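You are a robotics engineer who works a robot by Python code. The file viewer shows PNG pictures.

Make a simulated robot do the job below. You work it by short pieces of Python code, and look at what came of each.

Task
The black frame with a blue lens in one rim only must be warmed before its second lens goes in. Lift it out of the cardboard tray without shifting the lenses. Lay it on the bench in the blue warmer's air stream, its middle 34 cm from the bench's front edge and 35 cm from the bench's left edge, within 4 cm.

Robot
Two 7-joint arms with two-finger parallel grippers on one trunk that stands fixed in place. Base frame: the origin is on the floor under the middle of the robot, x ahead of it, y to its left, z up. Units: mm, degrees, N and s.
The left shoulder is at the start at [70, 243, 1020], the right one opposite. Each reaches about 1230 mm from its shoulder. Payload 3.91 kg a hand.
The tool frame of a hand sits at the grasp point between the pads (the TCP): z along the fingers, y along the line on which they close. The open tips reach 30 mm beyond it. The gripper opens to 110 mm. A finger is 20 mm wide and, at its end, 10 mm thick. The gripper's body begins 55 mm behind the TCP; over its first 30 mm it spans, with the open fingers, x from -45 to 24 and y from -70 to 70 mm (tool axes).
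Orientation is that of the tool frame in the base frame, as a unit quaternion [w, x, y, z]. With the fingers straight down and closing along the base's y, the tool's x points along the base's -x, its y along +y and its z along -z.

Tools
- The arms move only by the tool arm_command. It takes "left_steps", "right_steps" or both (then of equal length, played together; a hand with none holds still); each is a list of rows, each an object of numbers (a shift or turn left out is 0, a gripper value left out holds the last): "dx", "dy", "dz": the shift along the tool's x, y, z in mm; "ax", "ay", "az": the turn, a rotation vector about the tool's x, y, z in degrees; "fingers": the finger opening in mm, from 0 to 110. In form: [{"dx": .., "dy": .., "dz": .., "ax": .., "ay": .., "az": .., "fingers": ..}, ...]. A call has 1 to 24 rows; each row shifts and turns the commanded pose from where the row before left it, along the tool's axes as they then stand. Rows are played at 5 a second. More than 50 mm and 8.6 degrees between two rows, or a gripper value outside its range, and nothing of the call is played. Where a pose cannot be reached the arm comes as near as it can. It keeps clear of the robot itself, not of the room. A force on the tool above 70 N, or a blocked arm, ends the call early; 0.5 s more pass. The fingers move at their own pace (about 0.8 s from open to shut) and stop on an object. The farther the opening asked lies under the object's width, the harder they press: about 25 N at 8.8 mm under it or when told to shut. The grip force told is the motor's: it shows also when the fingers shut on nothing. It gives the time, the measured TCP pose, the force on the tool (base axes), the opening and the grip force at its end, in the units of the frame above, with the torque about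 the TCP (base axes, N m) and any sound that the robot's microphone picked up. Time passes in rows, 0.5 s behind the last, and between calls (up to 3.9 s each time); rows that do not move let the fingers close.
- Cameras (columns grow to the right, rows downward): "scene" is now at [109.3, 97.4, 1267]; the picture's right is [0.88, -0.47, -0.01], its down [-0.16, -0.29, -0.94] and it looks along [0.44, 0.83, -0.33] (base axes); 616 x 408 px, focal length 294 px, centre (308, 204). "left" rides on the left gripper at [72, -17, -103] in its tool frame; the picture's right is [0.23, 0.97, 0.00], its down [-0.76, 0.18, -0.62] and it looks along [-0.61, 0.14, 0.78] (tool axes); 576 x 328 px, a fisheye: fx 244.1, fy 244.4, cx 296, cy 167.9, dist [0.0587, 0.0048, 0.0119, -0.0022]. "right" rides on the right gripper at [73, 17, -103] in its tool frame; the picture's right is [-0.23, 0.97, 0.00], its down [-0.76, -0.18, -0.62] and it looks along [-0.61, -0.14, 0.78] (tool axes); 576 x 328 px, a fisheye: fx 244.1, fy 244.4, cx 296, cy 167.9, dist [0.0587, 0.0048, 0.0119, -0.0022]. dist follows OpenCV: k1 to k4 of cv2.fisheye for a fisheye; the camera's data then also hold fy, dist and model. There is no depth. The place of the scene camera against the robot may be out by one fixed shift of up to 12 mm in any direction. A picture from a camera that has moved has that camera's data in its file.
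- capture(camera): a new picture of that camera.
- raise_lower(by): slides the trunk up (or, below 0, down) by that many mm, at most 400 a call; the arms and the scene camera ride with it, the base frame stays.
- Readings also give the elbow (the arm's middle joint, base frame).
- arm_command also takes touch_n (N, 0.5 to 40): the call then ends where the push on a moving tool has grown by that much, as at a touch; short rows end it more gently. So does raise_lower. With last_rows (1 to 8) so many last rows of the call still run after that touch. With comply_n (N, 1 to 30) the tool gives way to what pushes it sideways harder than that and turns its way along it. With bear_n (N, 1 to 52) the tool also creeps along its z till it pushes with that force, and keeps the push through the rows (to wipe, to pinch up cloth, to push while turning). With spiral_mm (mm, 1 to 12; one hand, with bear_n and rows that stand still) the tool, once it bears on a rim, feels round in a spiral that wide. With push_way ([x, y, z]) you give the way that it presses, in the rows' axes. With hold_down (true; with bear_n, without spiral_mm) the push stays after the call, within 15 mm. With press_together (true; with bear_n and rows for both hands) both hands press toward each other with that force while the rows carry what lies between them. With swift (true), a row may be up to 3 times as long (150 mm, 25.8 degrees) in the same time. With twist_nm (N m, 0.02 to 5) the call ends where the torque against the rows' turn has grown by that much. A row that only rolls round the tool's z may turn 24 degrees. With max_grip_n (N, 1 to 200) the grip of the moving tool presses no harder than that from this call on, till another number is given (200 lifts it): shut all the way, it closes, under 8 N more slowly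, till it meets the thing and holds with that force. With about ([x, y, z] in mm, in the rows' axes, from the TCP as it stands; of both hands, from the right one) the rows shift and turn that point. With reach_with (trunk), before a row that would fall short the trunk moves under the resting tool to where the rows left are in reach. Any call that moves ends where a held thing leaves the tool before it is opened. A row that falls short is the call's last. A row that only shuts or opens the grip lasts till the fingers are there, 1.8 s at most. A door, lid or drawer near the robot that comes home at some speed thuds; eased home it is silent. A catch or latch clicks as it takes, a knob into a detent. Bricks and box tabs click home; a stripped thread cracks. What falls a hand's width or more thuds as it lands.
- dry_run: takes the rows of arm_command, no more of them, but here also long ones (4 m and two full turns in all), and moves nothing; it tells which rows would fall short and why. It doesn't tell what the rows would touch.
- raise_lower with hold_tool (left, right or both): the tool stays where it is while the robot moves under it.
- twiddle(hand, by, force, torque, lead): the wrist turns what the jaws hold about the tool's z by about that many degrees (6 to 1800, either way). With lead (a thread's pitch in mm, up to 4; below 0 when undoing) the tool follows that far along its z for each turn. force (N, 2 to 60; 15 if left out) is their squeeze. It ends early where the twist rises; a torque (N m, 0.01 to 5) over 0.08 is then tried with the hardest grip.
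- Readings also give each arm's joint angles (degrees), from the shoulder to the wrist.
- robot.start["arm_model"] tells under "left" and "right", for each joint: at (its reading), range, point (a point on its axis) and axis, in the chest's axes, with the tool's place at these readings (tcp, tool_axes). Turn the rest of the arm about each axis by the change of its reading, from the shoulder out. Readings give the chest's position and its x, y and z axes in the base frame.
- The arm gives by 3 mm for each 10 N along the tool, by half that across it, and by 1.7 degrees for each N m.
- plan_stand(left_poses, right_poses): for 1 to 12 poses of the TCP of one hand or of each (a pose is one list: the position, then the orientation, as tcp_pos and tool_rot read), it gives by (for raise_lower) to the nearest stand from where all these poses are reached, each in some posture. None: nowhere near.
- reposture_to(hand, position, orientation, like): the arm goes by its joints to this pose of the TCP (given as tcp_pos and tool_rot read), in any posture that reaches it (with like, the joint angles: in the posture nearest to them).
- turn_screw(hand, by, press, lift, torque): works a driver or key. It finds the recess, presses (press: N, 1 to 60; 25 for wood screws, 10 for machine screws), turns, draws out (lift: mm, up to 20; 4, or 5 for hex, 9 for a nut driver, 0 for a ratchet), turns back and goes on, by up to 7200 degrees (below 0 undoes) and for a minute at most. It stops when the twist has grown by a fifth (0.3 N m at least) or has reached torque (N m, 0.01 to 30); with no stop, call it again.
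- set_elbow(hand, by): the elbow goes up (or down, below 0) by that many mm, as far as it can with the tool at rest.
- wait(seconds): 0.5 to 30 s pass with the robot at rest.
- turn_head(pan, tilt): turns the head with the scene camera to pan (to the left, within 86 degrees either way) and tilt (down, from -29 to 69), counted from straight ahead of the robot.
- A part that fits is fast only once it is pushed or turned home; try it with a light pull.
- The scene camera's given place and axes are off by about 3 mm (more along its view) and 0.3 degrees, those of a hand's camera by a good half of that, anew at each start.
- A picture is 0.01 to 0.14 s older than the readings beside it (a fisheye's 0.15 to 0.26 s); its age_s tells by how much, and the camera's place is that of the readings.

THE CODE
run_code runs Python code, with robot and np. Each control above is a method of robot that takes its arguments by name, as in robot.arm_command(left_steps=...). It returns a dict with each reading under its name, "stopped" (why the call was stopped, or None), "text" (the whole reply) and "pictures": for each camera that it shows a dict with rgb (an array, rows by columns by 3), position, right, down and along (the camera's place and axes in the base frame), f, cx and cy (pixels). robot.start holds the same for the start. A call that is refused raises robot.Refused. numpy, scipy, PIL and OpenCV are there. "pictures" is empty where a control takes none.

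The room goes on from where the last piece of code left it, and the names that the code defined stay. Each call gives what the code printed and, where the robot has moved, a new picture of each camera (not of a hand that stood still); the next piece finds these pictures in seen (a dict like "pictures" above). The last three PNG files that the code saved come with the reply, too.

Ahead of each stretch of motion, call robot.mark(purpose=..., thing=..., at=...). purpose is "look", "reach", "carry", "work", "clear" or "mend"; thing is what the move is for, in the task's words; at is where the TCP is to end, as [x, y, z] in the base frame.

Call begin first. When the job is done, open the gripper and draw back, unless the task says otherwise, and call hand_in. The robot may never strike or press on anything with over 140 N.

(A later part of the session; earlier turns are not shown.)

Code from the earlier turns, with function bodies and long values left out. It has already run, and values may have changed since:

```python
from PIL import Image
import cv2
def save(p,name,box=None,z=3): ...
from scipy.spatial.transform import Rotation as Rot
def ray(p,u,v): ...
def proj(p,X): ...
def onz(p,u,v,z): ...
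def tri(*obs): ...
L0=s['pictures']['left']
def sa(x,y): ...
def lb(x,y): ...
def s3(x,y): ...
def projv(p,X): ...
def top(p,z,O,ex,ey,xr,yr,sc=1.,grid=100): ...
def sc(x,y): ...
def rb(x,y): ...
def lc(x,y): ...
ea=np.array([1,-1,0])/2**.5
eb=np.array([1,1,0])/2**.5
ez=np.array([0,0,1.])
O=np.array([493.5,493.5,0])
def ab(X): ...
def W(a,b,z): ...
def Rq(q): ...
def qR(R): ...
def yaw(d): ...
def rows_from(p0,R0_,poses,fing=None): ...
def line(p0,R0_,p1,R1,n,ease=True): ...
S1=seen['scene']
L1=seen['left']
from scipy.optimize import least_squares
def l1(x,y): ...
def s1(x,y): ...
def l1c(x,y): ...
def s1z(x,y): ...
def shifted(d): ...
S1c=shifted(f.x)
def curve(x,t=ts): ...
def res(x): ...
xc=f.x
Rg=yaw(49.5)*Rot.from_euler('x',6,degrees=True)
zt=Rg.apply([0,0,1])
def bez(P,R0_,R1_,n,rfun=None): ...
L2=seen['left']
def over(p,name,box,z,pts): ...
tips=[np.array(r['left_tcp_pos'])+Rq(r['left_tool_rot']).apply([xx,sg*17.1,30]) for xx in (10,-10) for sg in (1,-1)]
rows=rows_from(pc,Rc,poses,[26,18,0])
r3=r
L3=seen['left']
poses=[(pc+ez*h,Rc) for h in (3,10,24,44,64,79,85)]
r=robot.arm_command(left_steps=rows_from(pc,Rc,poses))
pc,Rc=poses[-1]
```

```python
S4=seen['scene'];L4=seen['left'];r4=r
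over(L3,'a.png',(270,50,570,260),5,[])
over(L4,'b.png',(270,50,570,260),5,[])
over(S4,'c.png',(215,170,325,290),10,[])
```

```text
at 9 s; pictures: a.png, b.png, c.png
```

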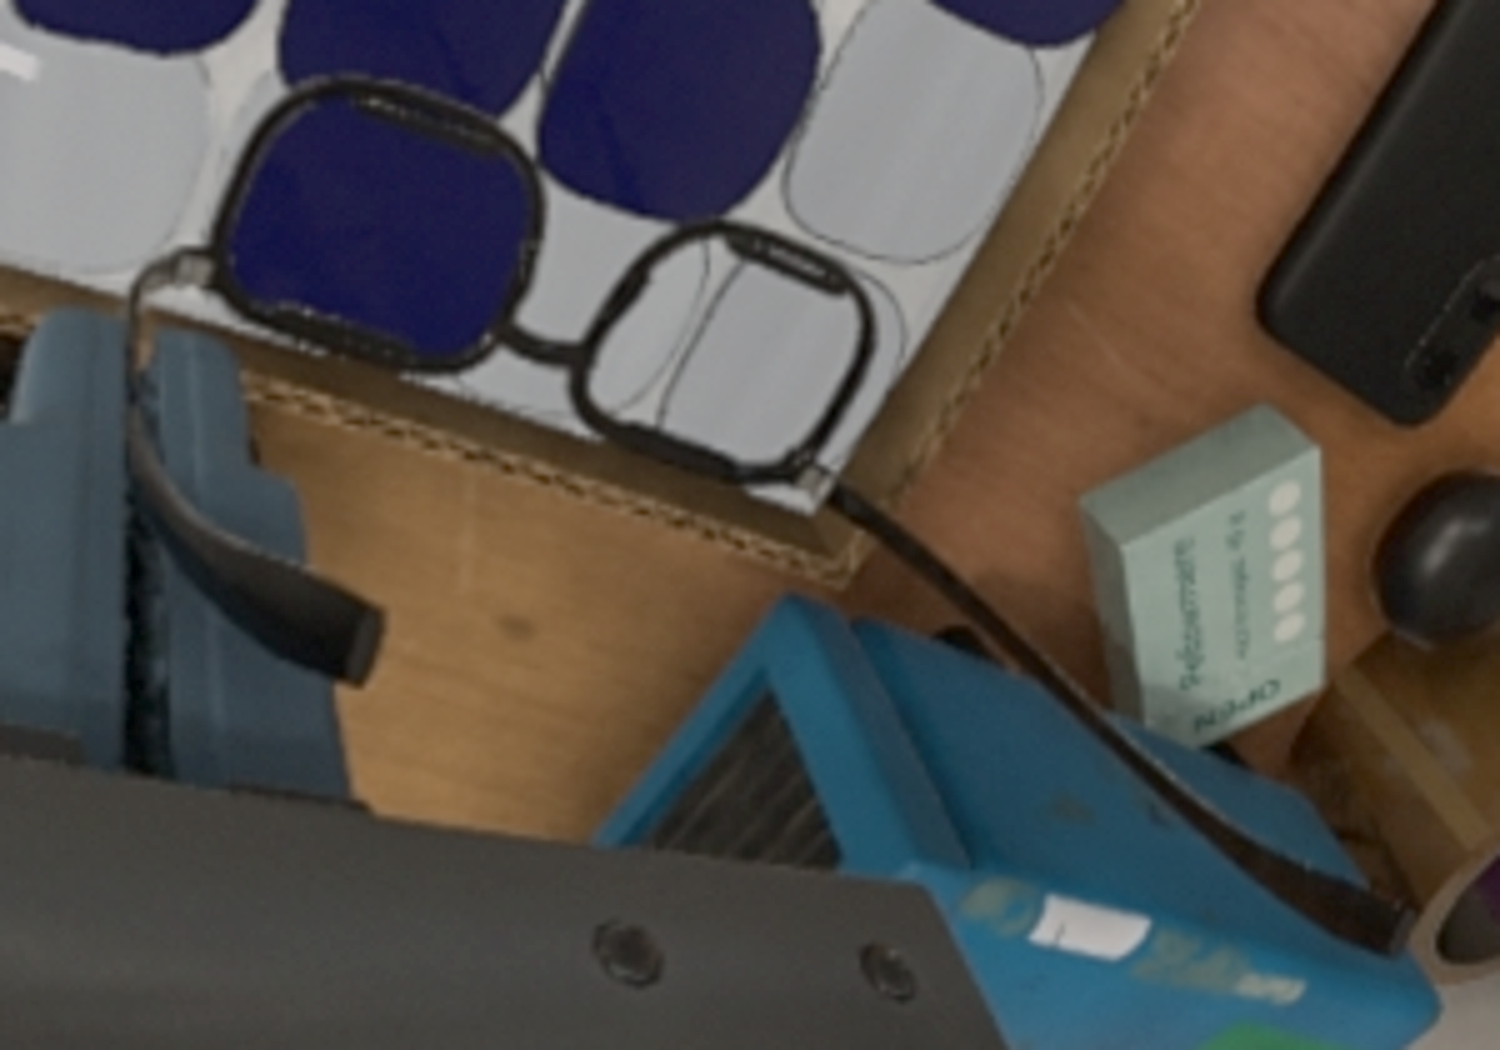

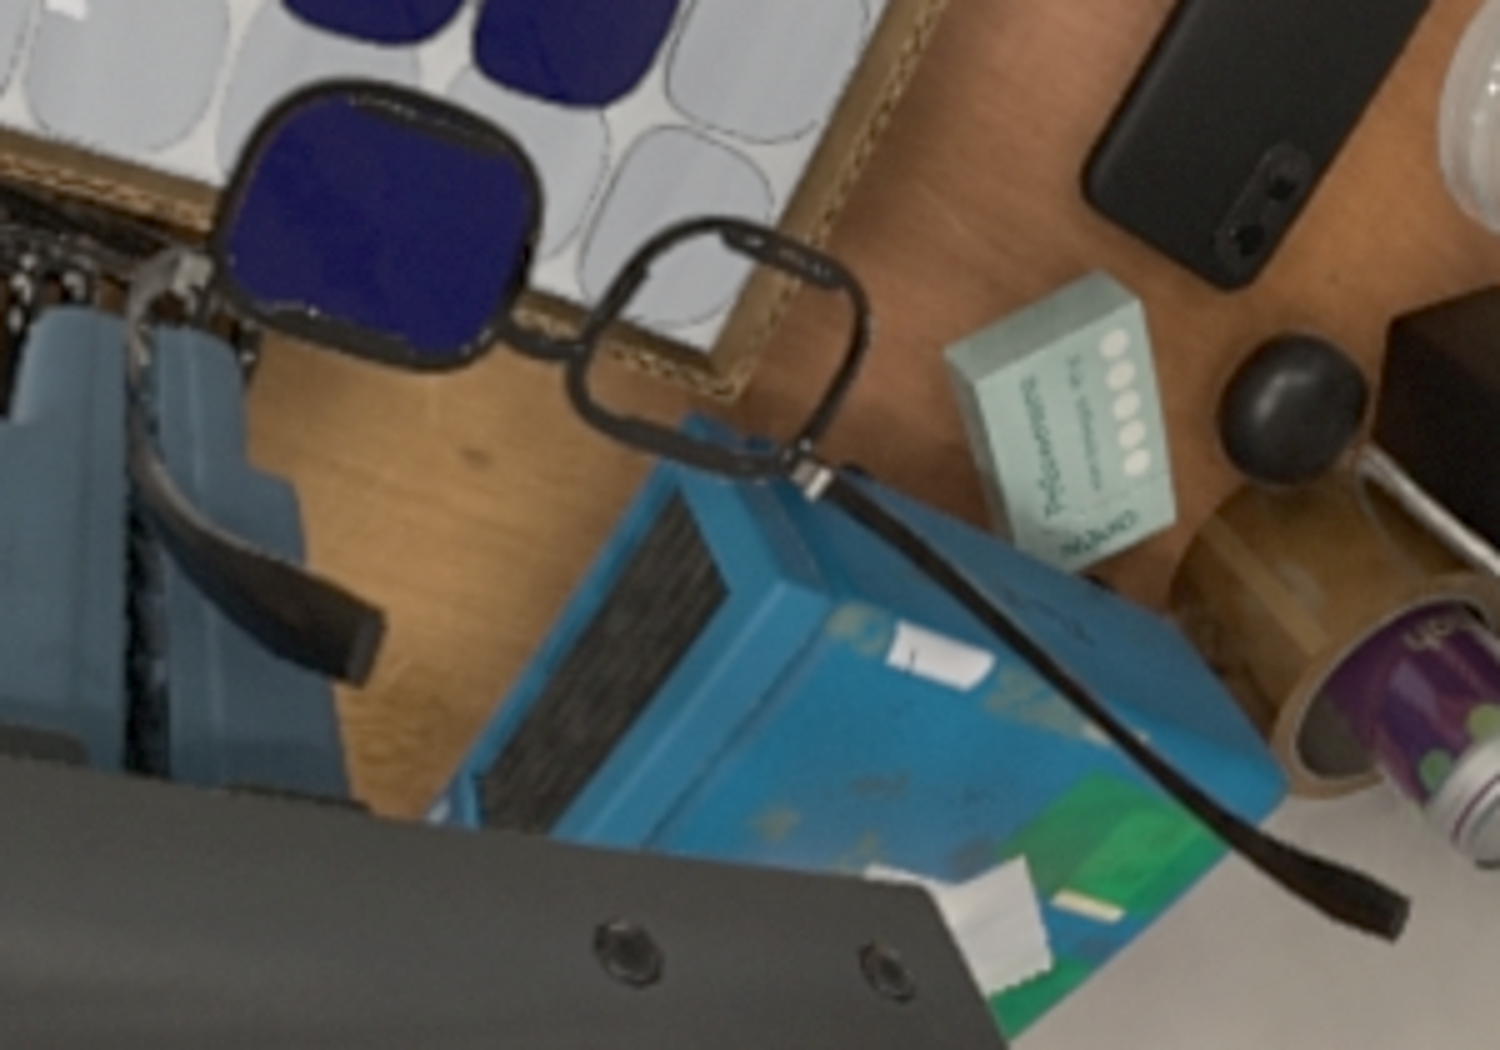

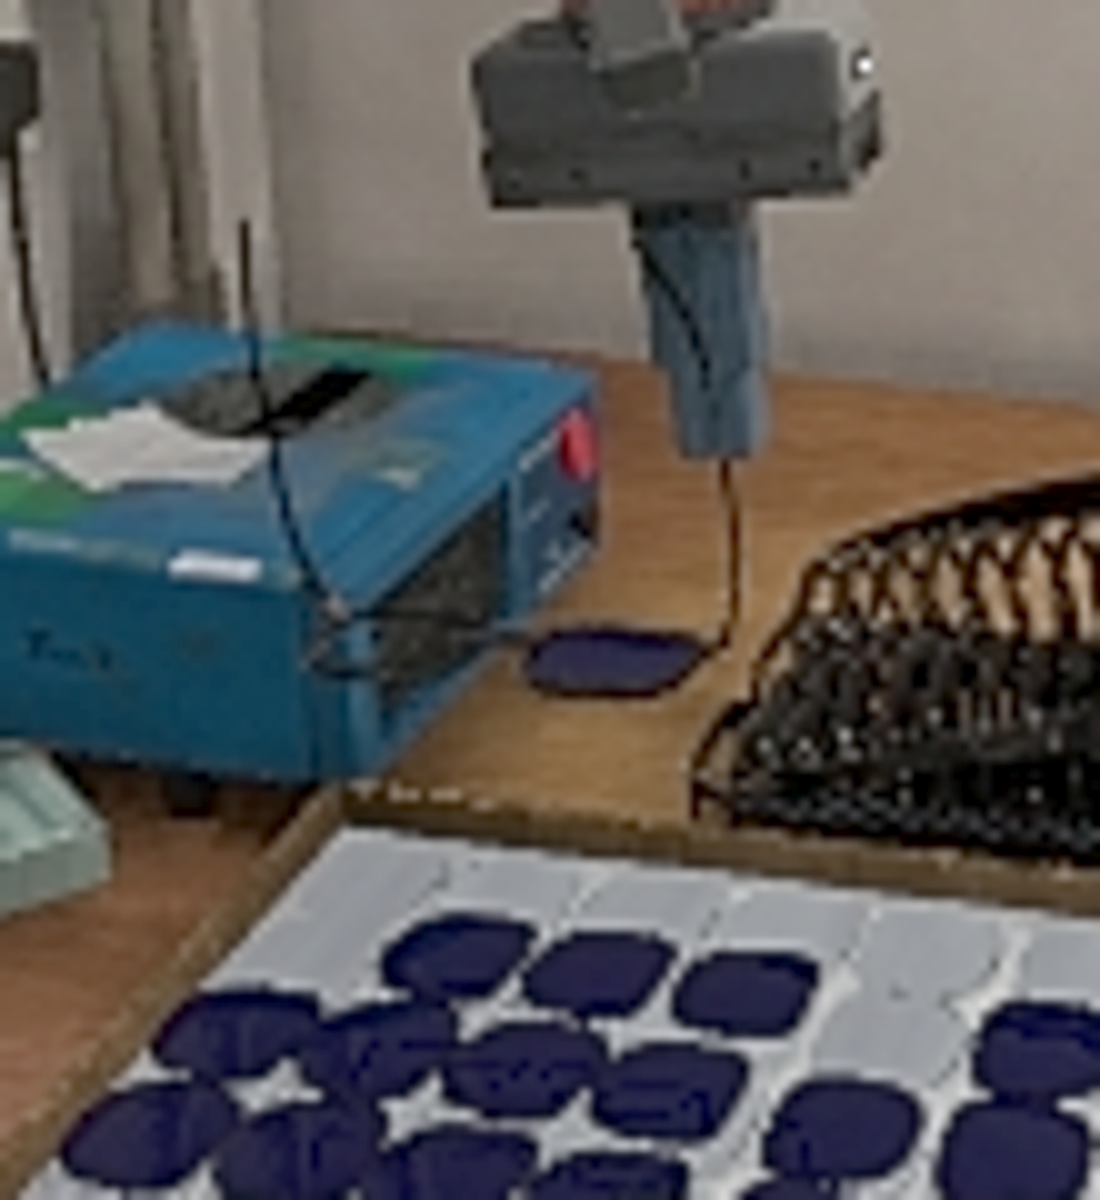

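```python
def l2a(x,y): return (L2,230+x/9-.5,45+y/9-.5)
def l2b(x,y): return (L2,360+x/6-.5,60+y/6-.5)
def l4(x,y): return (L4,270+x/5-.5,50+y/5-.5)
def l3(x,y): return (L3,270+x/5-.5,50+y/5-.5)
dS=S1c['position']-S1['position']
def corr(S): p=dict(S);p['position']=S['position']+dS;return p
S4c=corr(S4)
def s4(x,y): return (S4c,215+x/10-.5,170+y/10-.5)
M={}
for k,ob in dict(hR=(lc(338,243),l1(330,492),l2a(722,465)),tR=(lc(932,148),l1(440,595),l2a(950,898)),br=(lc(595,72),l1(705,537),l2b(88,303)),
   hL=(l1(1030,640),l2b(408,452),(S1c,*s1z(270,775))),tL=(l1(1485,848),l2b(1052,882),(S1c,*s1(921,408)[1:]))).items():
    M[k],e=tri(*ob);print(k,ab(M[k]),e)
obs=dict(hR=[l4(197,270),s4(724,645)],tR=[l4(370,648)],br=[l4(541,345)],hL=[l4(812,477),s4(338,610)],tL=[l4(1404,920),s4(244,222)])
g0=np.array(r3['left_tcp_pos']);g4=np.array(r4['left_tcp_pos'])
def T(x,X): return Rot.from_rotvec(x[:3],degrees=True).apply(X-g0)+g4+x[3:]
f=least_squares(lambda x:np.concatenate([proj(p,T(x,M[k]))-(u,v) for k in obs for p,u,v in obs[k]]),np.zeros(6));xf=f.x
print('rot a,b,z',xf[:3]@ea,xf[:3]@eb,xf[2],'shift',xf[3:],f.fun.round(1))
for k in M: print(k,ab(T(xf,M[k])))
print('spot',[ab(tri(*o)[0]) for o in [(lc(745,352),l3(516,627)),(lc(745,352),l4(474,457)),(l3(516,627),l4(474,457))]])
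for k,ob in dict(wnb=(lc(945,92),l3(785,598),l4(692,416)),wnt=(l1(1150,1010),l2b(512,885),l4(780,585),(S1c,*s1z(290,388))),wfb=(lc(1005,1003),(S1c,*s1z(688,318))),wft=(lc(1230,1165),(S1c,*s1z(682,50))),sw=(lc(1160,1010),(S1c,*s1z(655,150))),knob=(lc(1048,950),(S1c,*s1z(660,278))),gr_far=(lc(1030,700),(S1c,*s1z(545,400))),gr_near=(lc(988,165),l4(680,487))).items():
    X,e=tri(*ob);print(k,ab(X),e)
ims=[top(p,750,O,ea[:2],eb[:2],(-500,-280),(200,500),3,20) for p in (L0,L1,L4)]
Image.fromarray((255*(np.hstack(ims)/255.)**.7).astype(np.uint8)).save('d.png')
```

```text
hR [-311.4  239.6  778.6] [np.float64(0.8), np.float64(0.5), np.float64(1.1)]
tR [-315.   200.5  924.3] [np.float64(0.3), np.float64(0.9), np.float64(0.6)]
br [-378.3  232.6  770.1] [np.float64(0.4), np.float64(0.9), np.float64(1.3)]
hL [-446.   232.9  772.7] [np.float64(1.8), np.float64(2.0), np.float64(3.0)]
tL [-443.1  195.2  917.9] [np.float64(0.8), np.float64(1.0), np.float64(0.7)]
rot a,b,z -0.018052911066237888 -0.5099312197949876 -1.1128056229531038 shift [-2.03983411 -0.05192904  3.41225403] [-0.4 -0.4 -1.  -1.2  0.  -0.  -0.5  0.4  0.7 -0.1 -0.6 -0.1 -0.3 -0.1
 -0.3  0.1]
hR [-310.3  237.2  865.6]
tR [-316.   198.3 1011.2]
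br [-377.2  231.6  856.5]
hL [-444.9  233.1  858.5]
tL [-444.   195.5 1003.7]
spot [array([-413.4,  305.8,  754.2]), array([-420. ,  310.7,  745.8]), array([-421.4,  314.2,  740.3])]
wnb [-462.2  265.1  767.9] [np.float64(0.6), np.float64(1.9), np.float64(1.4)]
wnt [-455.5  261.9  851.5] [np.float64(1.1), np.float64(1.3), np.float64(3.1), np.float64(2.0)]
wfb [-459.6  483.9  774.9] [np.float64(0.5), np.float64(0.5)]
wft [-457.1  481.   852.1] [np.float64(1.4), np.float64(1.4)]
sw [-447.5  443.1  838.2] [np.float64(0.5), np.float64(0.5)]
knob [-450.9  450.3  800. ] [np.float64(0.8), np.float64(0.8)]
gr_far [-455.7  391.9  790. ] [np.float64(1.8), np.float64(1.8)]
gr_near [-473.8  285.3  766.3] [np.float64(1.2), np.float64(1.2)]
at 9 s; pictures: d.png
```

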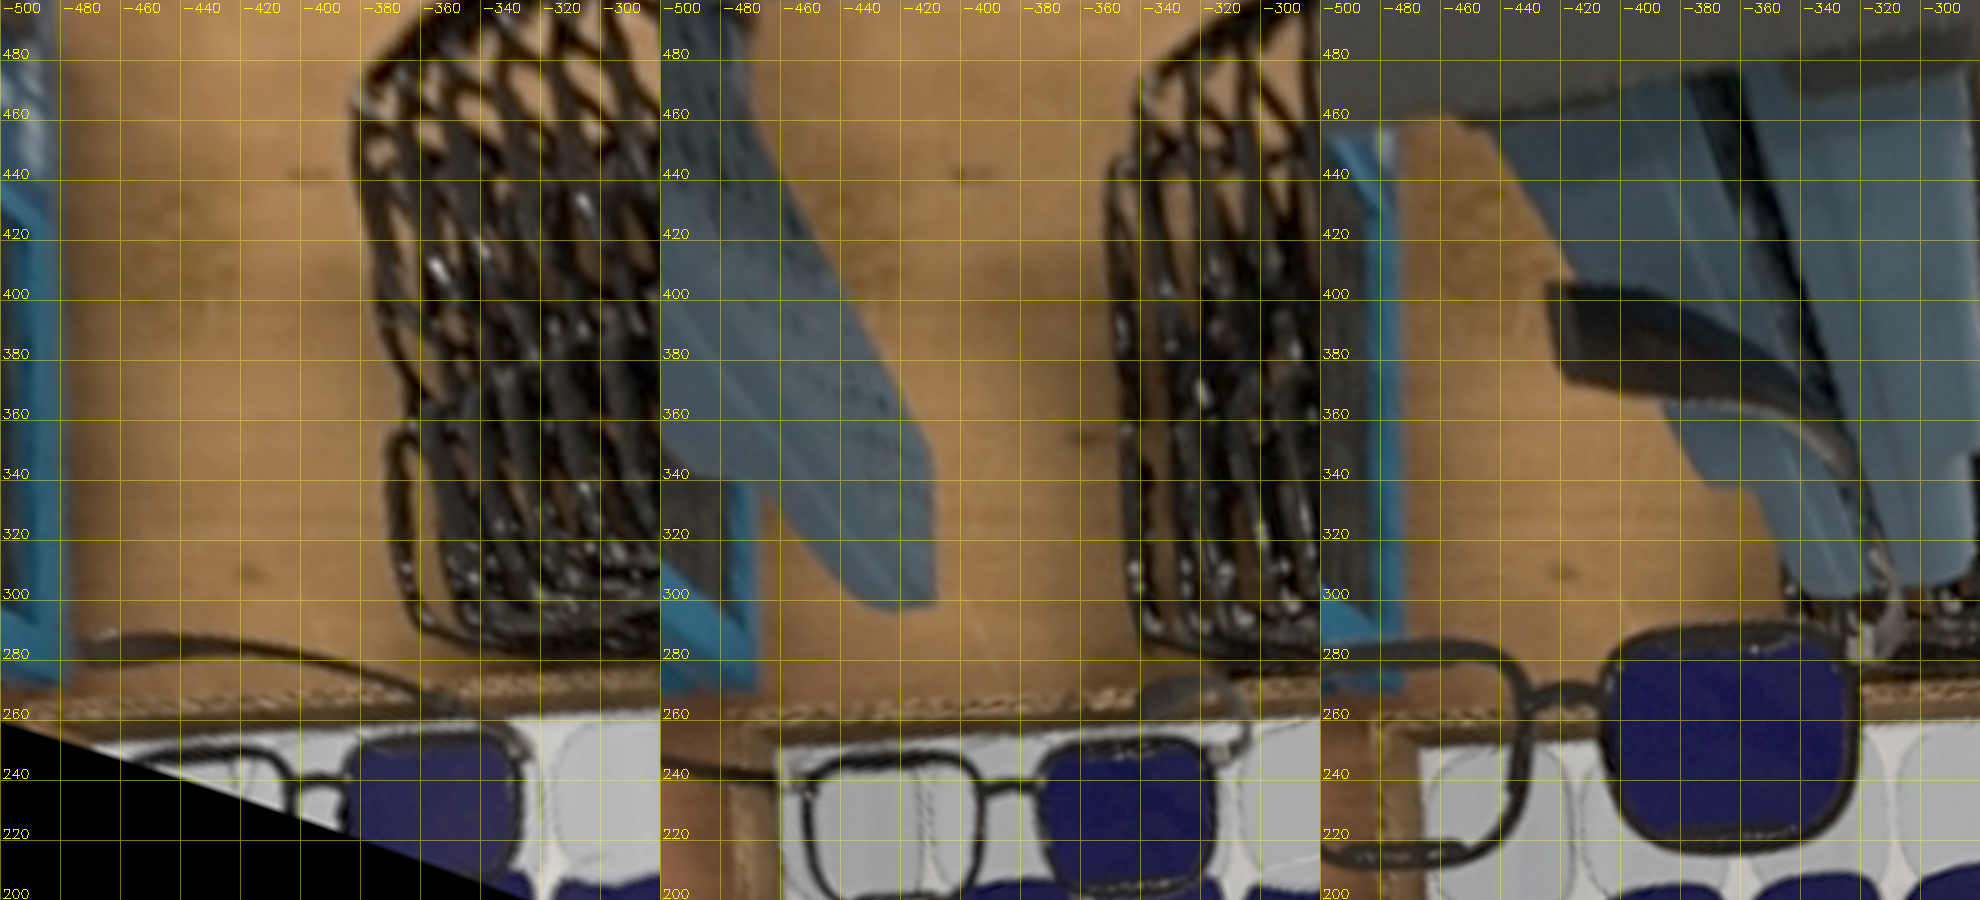

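```python
P={k:T(xf,M[k]) for k in M}
u=(P['hR']-P['hL'])+(P['tR']-P['tL']);u/=np.linalg.norm(u)
print('yaw',np.degrees(np.arctan2(u@eb,u@ea)),'tilt',np.degrees(np.arcsin(u[2])))
v=np.cross(ez,u);v/=np.linalg.norm(v)
mid=(P['hR']+P['hL'])/2-16*v-10*ez
off=g4-pc   # measured minus commanded
corners=[mid+u*i*68+v*j*27 for i in (-1,-.5,0,.5,1) for j in (-1,0,1)]
Rturn=Rot.from_euler('z',88,degrees=True)*Rot.from_rotvec(v*np.radians(2.6))
print('u after',Rturn.apply(u)@ea,Rturn.apply(u)@eb,Rturn.apply(u)[2])
goal=W(-403,341,749)
mp=bez([mid,W(-370,240,885),W(-403,341,895),W(-403,341,850),goal+ez*26],Rot.identity(),Rturn,22,lambda t:np.sin(min(t/.75,1)*np.pi/2))
poses=[(m+R.apply(pc+off-mid)-off,R*Rc) for m,R in mp]
def dbox(X,lo,hi): q=ab(X);return np.linalg.norm(np.maximum(0,np.maximum(np.array(lo)-q,q-np.array(hi))))
rows=rows_from(pc,Rc,poses)
for (m,R),row in zip(mp,rows):
    C=[m+R.apply(c-mid) for c in corners]
    print(ab(m),round(np.degrees(R.magnitude())),'warm %.0f heap %.0f tray %.0f'%(min(dbox(c,(-700,260,750),(-455,485,860)) for c in C),min(dbox(c,(-340,265,750),(0,450,835)) for c in C),min(dbox(c,(-465,0,750),(0,258,785)) for c in C)),round(np.linalg.norm([row[k] for k in('ax','ay','az')]),1))
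print(robot.dry_run(left_steps=rows)['text'],ab(poses[-1][0]))
```

```text
yaw 1.5098092572473942 tilt 3.18767652195016
u after 0.008554888031014281 0.9999108029131965 0.010256710401677669
[-377.   219.7  852.8] 1 warm 19 heap 26 tray 64 1.1
[-376.6  221.4  855. ] 4 warm 20 heap 26 tray 66 3.2
[-376.3  224.6  858.3] 9 warm 23 heap 27 tray 70 5.0
[-376.3  229.6  862.4] 16 warm 26 heap 30 tray 74 6.6
[-376.9  236.9  866.7] 24 warm 29 heap 34 tray 78 8.0
[-378.3  246.3  870.8] 33 warm 31 heap 38 tray 83 8.9
[-380.4  257.7  874.1] 42 warm 33 heap 41 tray 87 9.4
[-383.2  270.3  876.2] 52 warm 33 heap 42 tray 89 9.5
[-386.5  283.5  876.6] 61 warm 31 heap 43 tray 90 9.1
[-389.9  296.3  874.9] 69 warm 29 heap 41 tray 88 8.3
[-393.1  308.1  871.1] 76 warm 26 heap 39 tray 85 7.0
[-396.1  318.3  864.9] 82 warm 25 heap 37 tray 79 5.5
[-398.5  326.3  856.7] 85 warm 26 heap 36 tray 71 3.8
[-400.3  332.3  846.7] 88 warm 27 heap 34 tray 61 2.1
[-401.5  336.4  835.3] 88 warm 26 heap 34 tray 51 0.5
[-402.3  338.9  823.2] 88 warm 25 heap 35 tray 40 0.0
[-402.7  340.2  811.1] 88 warm 25 heap 35 tray 29 0.0
[-402.9  340.7  799.7] 88 warm 24 heap 35 tray 20 0.0
[-403.   340.9  789.7] 88 warm 24 heap 35 tray 15 0.0
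[-403.   341.   781.9] 88 warm 24 heap 35 tray 15 0.0
[-403.   341.   776.8] 88 warm 24 heap 35 tray 15 0.0
[-403.  341.  775.] 88 warm 24 heap 35 tray 15 0.0
every row is in reach [-411.4  420.   879.6]
at 9 s; pictures: scene
```

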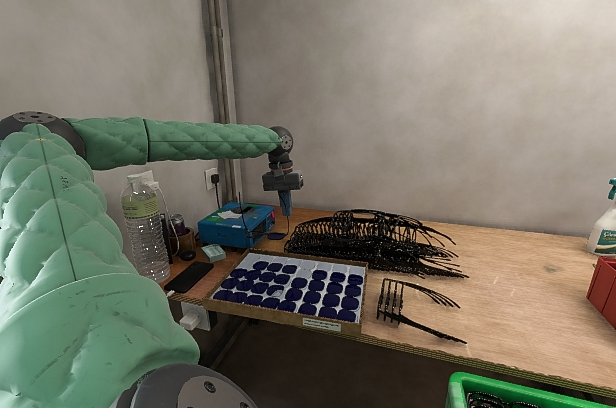

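```python
mp=bez([mid,W(-370,240,885),W(-403,341,895),W(-403,341,850),goal+ez*26],Rot.identity(),Rturn,22,lambda t:np.sin(min(t/.92,1)*np.pi/2))
poses=[(m+R.apply(pc+off-mid)-off,R*Rc) for m,R in mp]
rows=rows_from(pc,Rc,poses)
mx=max(np.linalg.norm([row[k] for k in('ax','ay','az')]) for row in rows)
cl=min(dbox(m+R.apply(c-mid),(-700,260,750),(-455,485,860)) for m,R in mp for c in corners)
print(mx,cl)
assert mx<8.6 and cl>15
Ptool={k:Rq(r4['left_tool_rot']).inv().apply(P[k]-g4) for k in P};Ptool['mid']=Rq(r4['left_tool_rot']).inv().apply(mid-g4)
robot.mark(purpose='carry',thing='black frame with one blue lens',at=[float(x) for x in poses[-1][0]-26*ez])
r=robot.arm_command(left_steps=rows)
pc,Rc=poses[-1]
print(r['text'],ab(r['left_tcp_pos']),ab(pc),ab(r['left_elbow']))
```

```text
8.239474989176212 14.746185947559473
Traceback (most recent call last):
  File "code18", line 8, in <module>
    assert mx<8.6 and cl>15
           ^^^^^^^^^^^^^^^^
AssertionError
at 9 s; pictures: none, as the robot has not moved
```

```python
mp=bez([mid,W(-362,232,895),W(-398,341,910),W(-403,341,850),goal+ez*26],Rot.identity(),Rturn,22,lambda t:np.sin(min(t/.9,1)*np.pi/2))
poses=[(m+R.apply(pc+off-mid)-off,R*Rc) for m,R in mp]
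rows=rows_from(pc,Rc,poses)
mx=max(np.linalg.norm([row[k] for k in('ax','ay','az')]) for row in rows)
cl=min(dbox(m+R.apply(c-mid),(-700,260,750),(-455,485,860)) for m,R in mp for c in corners)
print(mx,cl)
assert mx<8.6 and cl>15
Ptool={k:Rq(r4['left_tool_rot']).inv().apply(P[k]-g4) for k in P};Ptool['mid']=Rq(r4['left_tool_rot']).inv().apply(mid-g4)
robot.mark(purpose='carry',thing='black frame with one blue lens',at=[float(x) for x in poses[-1][0]-26*ez])
r=robot.arm_command(left_steps=rows)
pc,Rc=poses[-1]
print(r['text'],ab(r['left_tcp_pos']),ab(pc),ab(r['left_elbow']))
```

```text
8.37913683850694 18.804254837669053
t: 13.8
left_tcp_pos: [499.1, 1083.5, 880.2]
left_tool_rot: [-0.03, 0.932, -0.361, 0.01]
left_ft_force: [0.6, 0.5, -0.6]
left_wrist_torque: [0.04, -0.03, 0.01]
left_opening: 2.3
left_grasp_force: 25.1
left_joint angles: [19.4, 100.2, -28.8, 63.4, 101.5, -82.3, 106.6]
left_elbow: [74.6, 776.9, 1103.8]
right_tcp_pos: [733.8, 7.0, 1064.2]
right_tool_rot: [-0.001, 0.0, 1.0, -0.001]
right_ft_force: [0.8, -0.1, 0.2]
right_wrist_torque: [0.02, 0.0, -0.01]
right_opening: 110.2
right_grasp_force: 0.1
right_joint angles: [90.6, 23.2, -64.4, 98.0, 94.2, -115.3, 75.8]
right_elbow: [580.3, -423.3, 1041.4]
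left joints allow a turn about the tool's z of: [270.0, -70.0]
trunk travel left (down, up): [-465.0, 475.0]
chest position: [8.0, 6.3, 1018.7]
chest axes: [[1.0, 0.0, -0.0076], [0.0, 1.0, -0.0053], [0.0076, 0.0053, 1.0]]
head pan, tilt: [61.9, 19.0] [-413.2  421.2  880.2] [-411.4  420.   879.6] [-496.6  -95.8 1103.8]
at 14 s; pictures: scene, left
```

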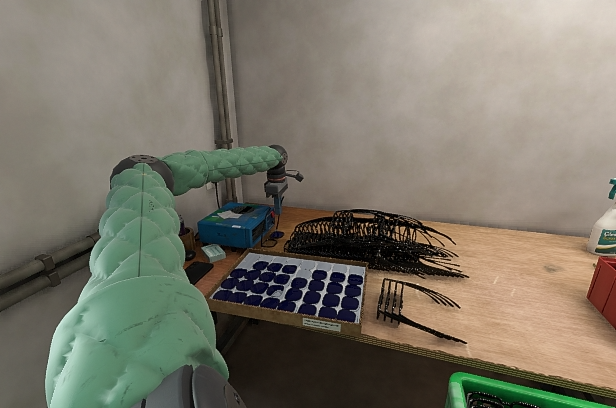

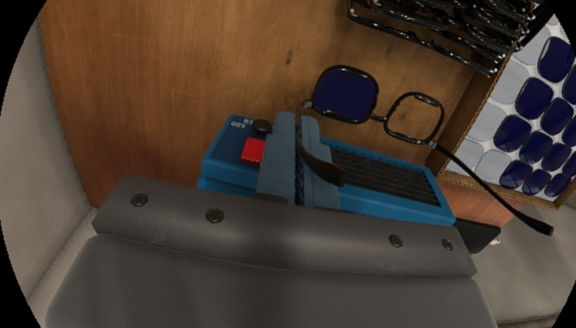

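```python
S5=seen['scene'];L5=seen['left'];r5=r
g=np.array(r['left_tcp_pos']);Rm=Rq(r['left_tool_rot'])
Pn={k:g+Rm.apply(x) for k,x in Ptool.items()}
for k in Pn: print(k,ab(Pn[k]))
foot=[W(-404+j*27,342+i*68,750) for i in(-1,1) for j in (-1,1)]
over(L5,'a.png',(230,20,576,260),5,list(Pn.values())+foot)
over(corr(S5),'b.png',(225,170,315,280),11,list(Pn.values()))
over(L5,'c.png',(0,60,240,260),5,[W(-752,b,750) for b in range(500,800,50)])
```

```text
hR [-421.   412.   786.5]
tR [-382.   410.4  932.2]
br [-417.8  344.6  779.9]
hL [-421.8  277.1  784.5]
tL [-383.8  282.2  929.6]
mid [-405.4  344.   775.5]
at 14 s; pictures: a.png, b.png, c.png
```

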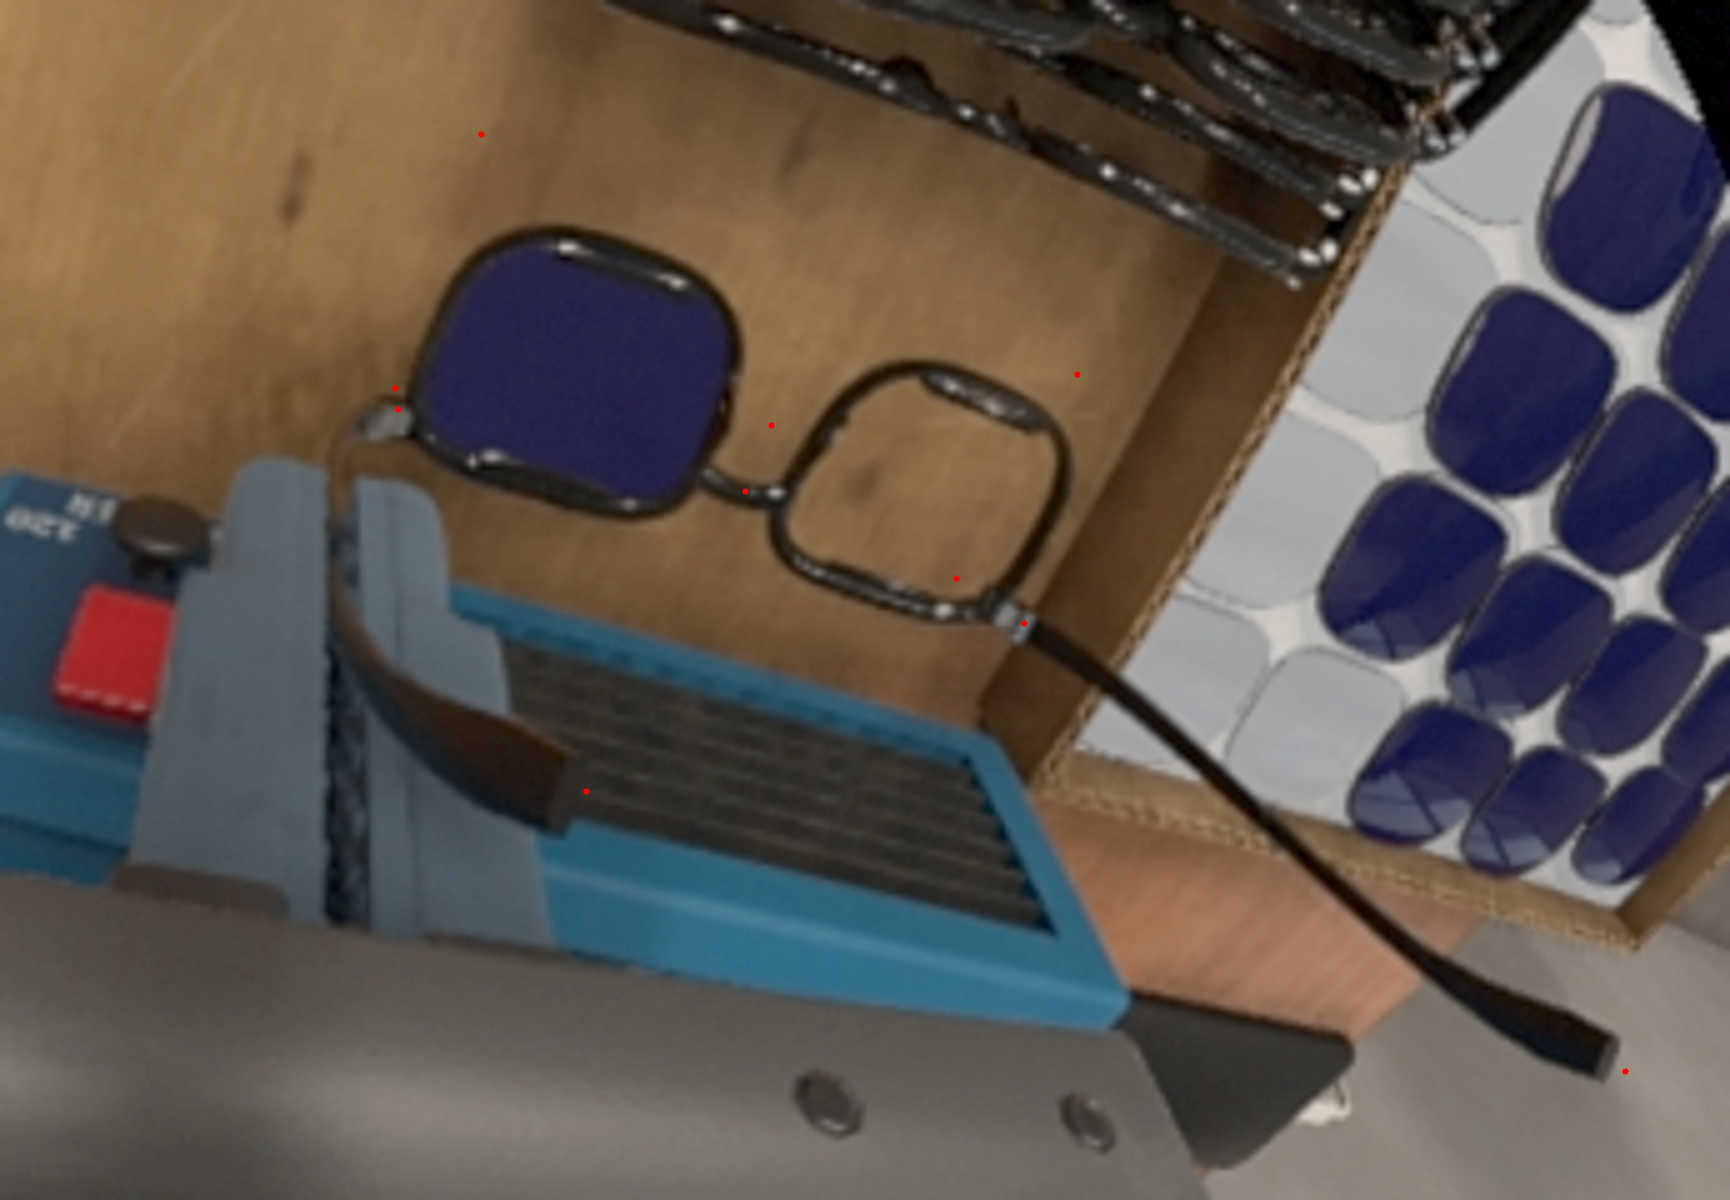

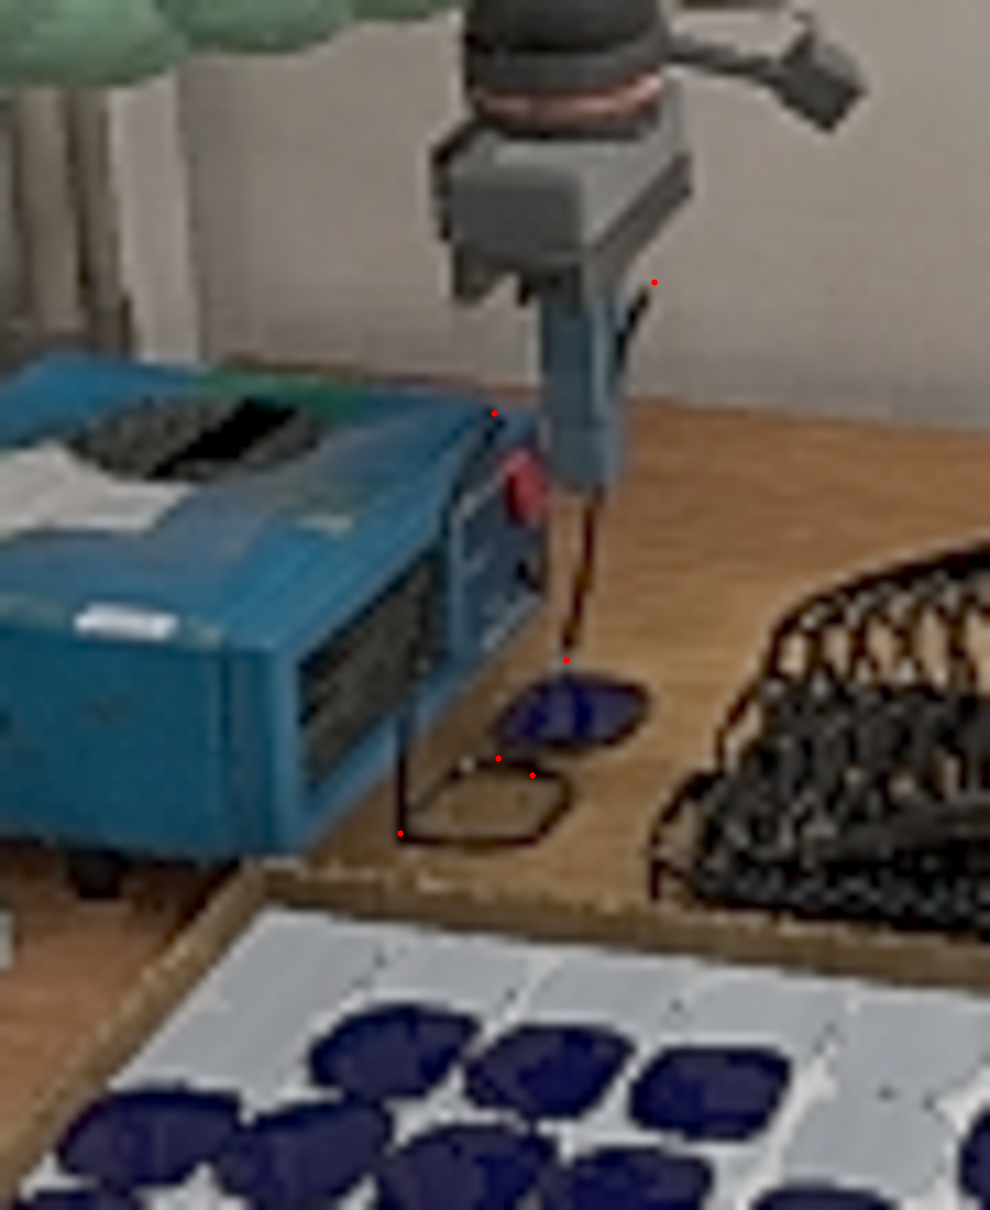

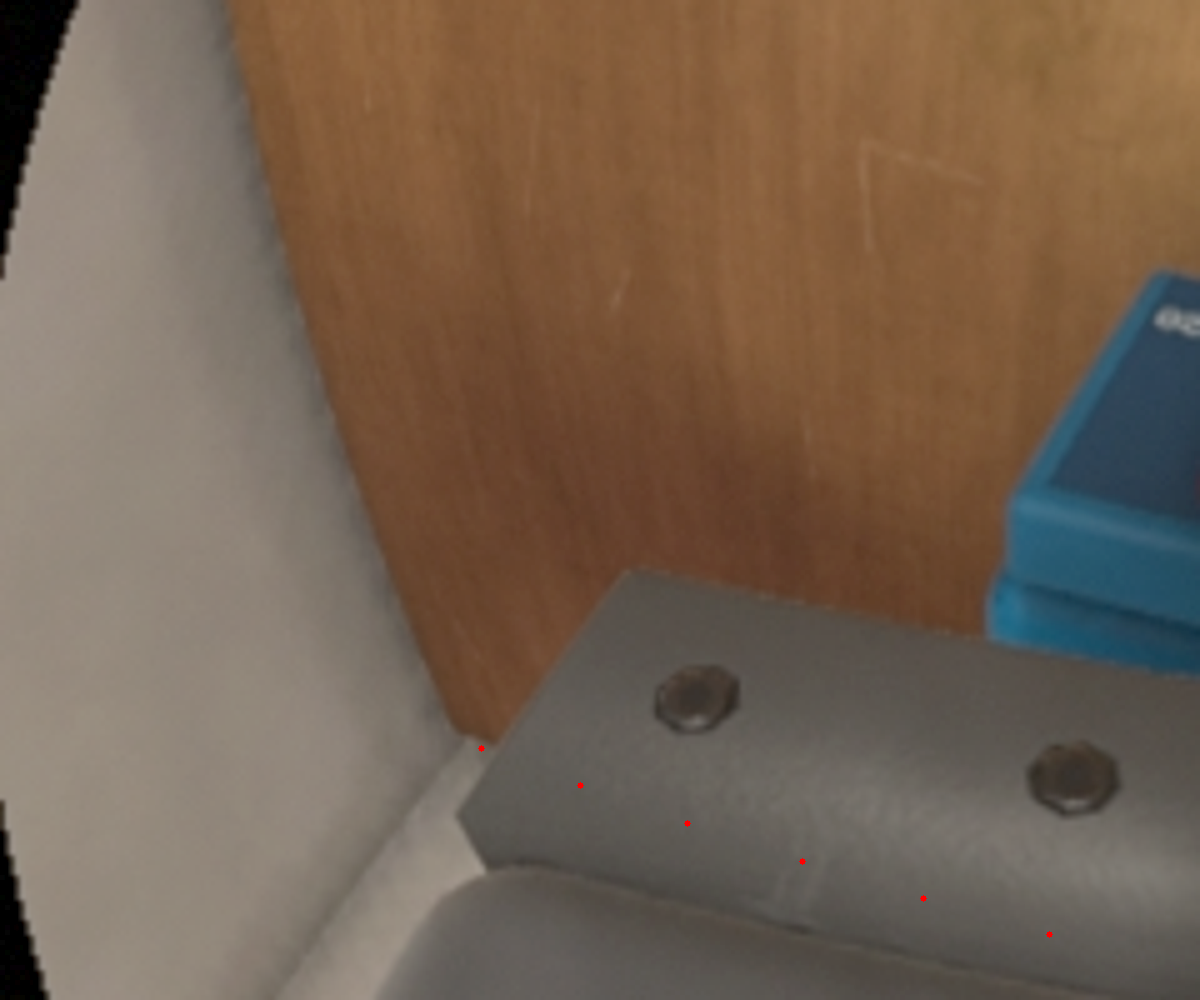

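```python
def l5(x,y): return (L5,230+x/5-.5,20+y/5-.5)
for ob in [(l5(295,195),l1c(825,805),lc(738,912)),(l5(862,482),l3(516,627),l4(474,457),lc(745,352))]:
    X,e=tri(*ob);print(ab(X),e)
sh=4*ea-2*eb
poses=[(pc+sh*min(h/15,1)-ez*h,Rc) for h in (5,10,15,19,22,24,26,27.5,29,30.5,32,33.5)]
r=robot.arm_command(left_steps=rows_from(pc,Rc,poses),touch_n=2.0)
print(r['text'],ab(r['left_tcp_pos']))
```

```text
[-397.   440.2  751.3] [np.float64(1.2), np.float64(1.0), np.float64(0.2)]
[-417.1  308.5  750.1] [np.float64(0.7), np.float64(1.4), np.float64(1.1), np.float64(0.5)]
t: 16.7
left_tcp_pos: [499.2, 1078.1, 846.0]
left_tool_rot: [-0.03, 0.932, -0.361, 0.009]
left_ft_force: [-0.6, -0.8, -0.8]
left_wrist_torque: [0.0, 0.01, 0.03]
left_opening: 1.8
left_grasp_force: 24.9
left_joint angles: [19.2, 99.7, -31.8, 64.3, 102.4, -79.2, 107.1]
left_elbow: [76.9, 778.6, 1097.1]
right_tcp_pos: [733.9, 7.0, 1064.1]
right_tool_rot: [-0.001, 0.0, 1.0, -0.001]
right_ft_force: [0.1, 0.1, 0.6]
right_wrist_torque: [0.01, 0.01, -0.03]
right_opening: 110.2
right_grasp_force: 0.1
right_joint angles: [90.6, 23.2, -64.4, 98.0, 94.2, -115.3, 75.8]
right_elbow: [580.3, -423.3, 1041.4]
left joints allow a turn about the tool's z of: [270.0, -70.0]
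trunk travel left (down, up): [-465.0, 475.0]
chest position: [8.0, 6.3, 1018.7]
chest axes: [[1.0, 0.0, -0.0077], [0.0, 1.0, -0.0053], [0.0077, 0.0053, 1.0]]
head pan, tilt: [61.9, 19.0] [-409.3  417.4  846. ]
at 17 s; pictures: scene, left
```

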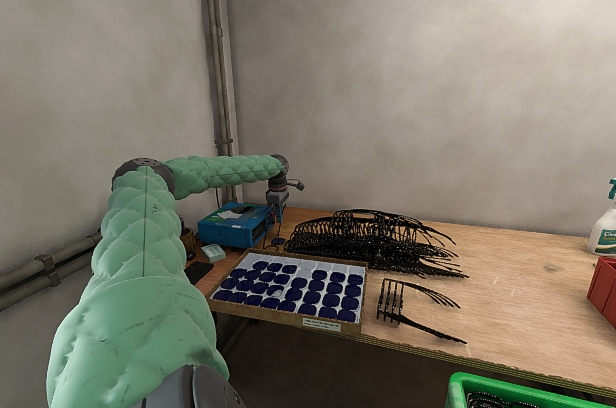

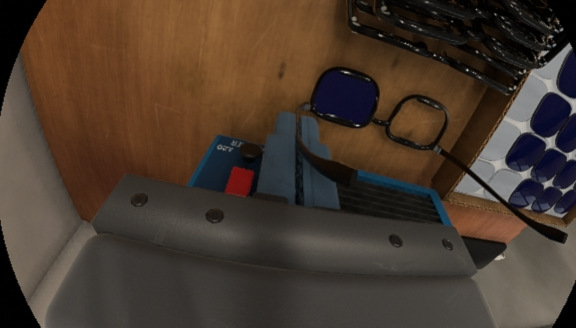

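```python
pc,Rc=poses[-1]
S6=seen['scene'];L6=seen['left'];r6=r
g=np.array(r['left_tcp_pos']);Rm=Rq(r['left_tool_rot'])
Pn={k:g+Rm.apply(x) for k,x in Ptool.items()}
over(L6,'a.png',(230,20,576,260),5,list(Pn.values()))
over(corr(S6),'b.png',(225,170,315,280),11,list(Pn.values()))
```

```text
at 17 s; pictures: a.png, b.png
```

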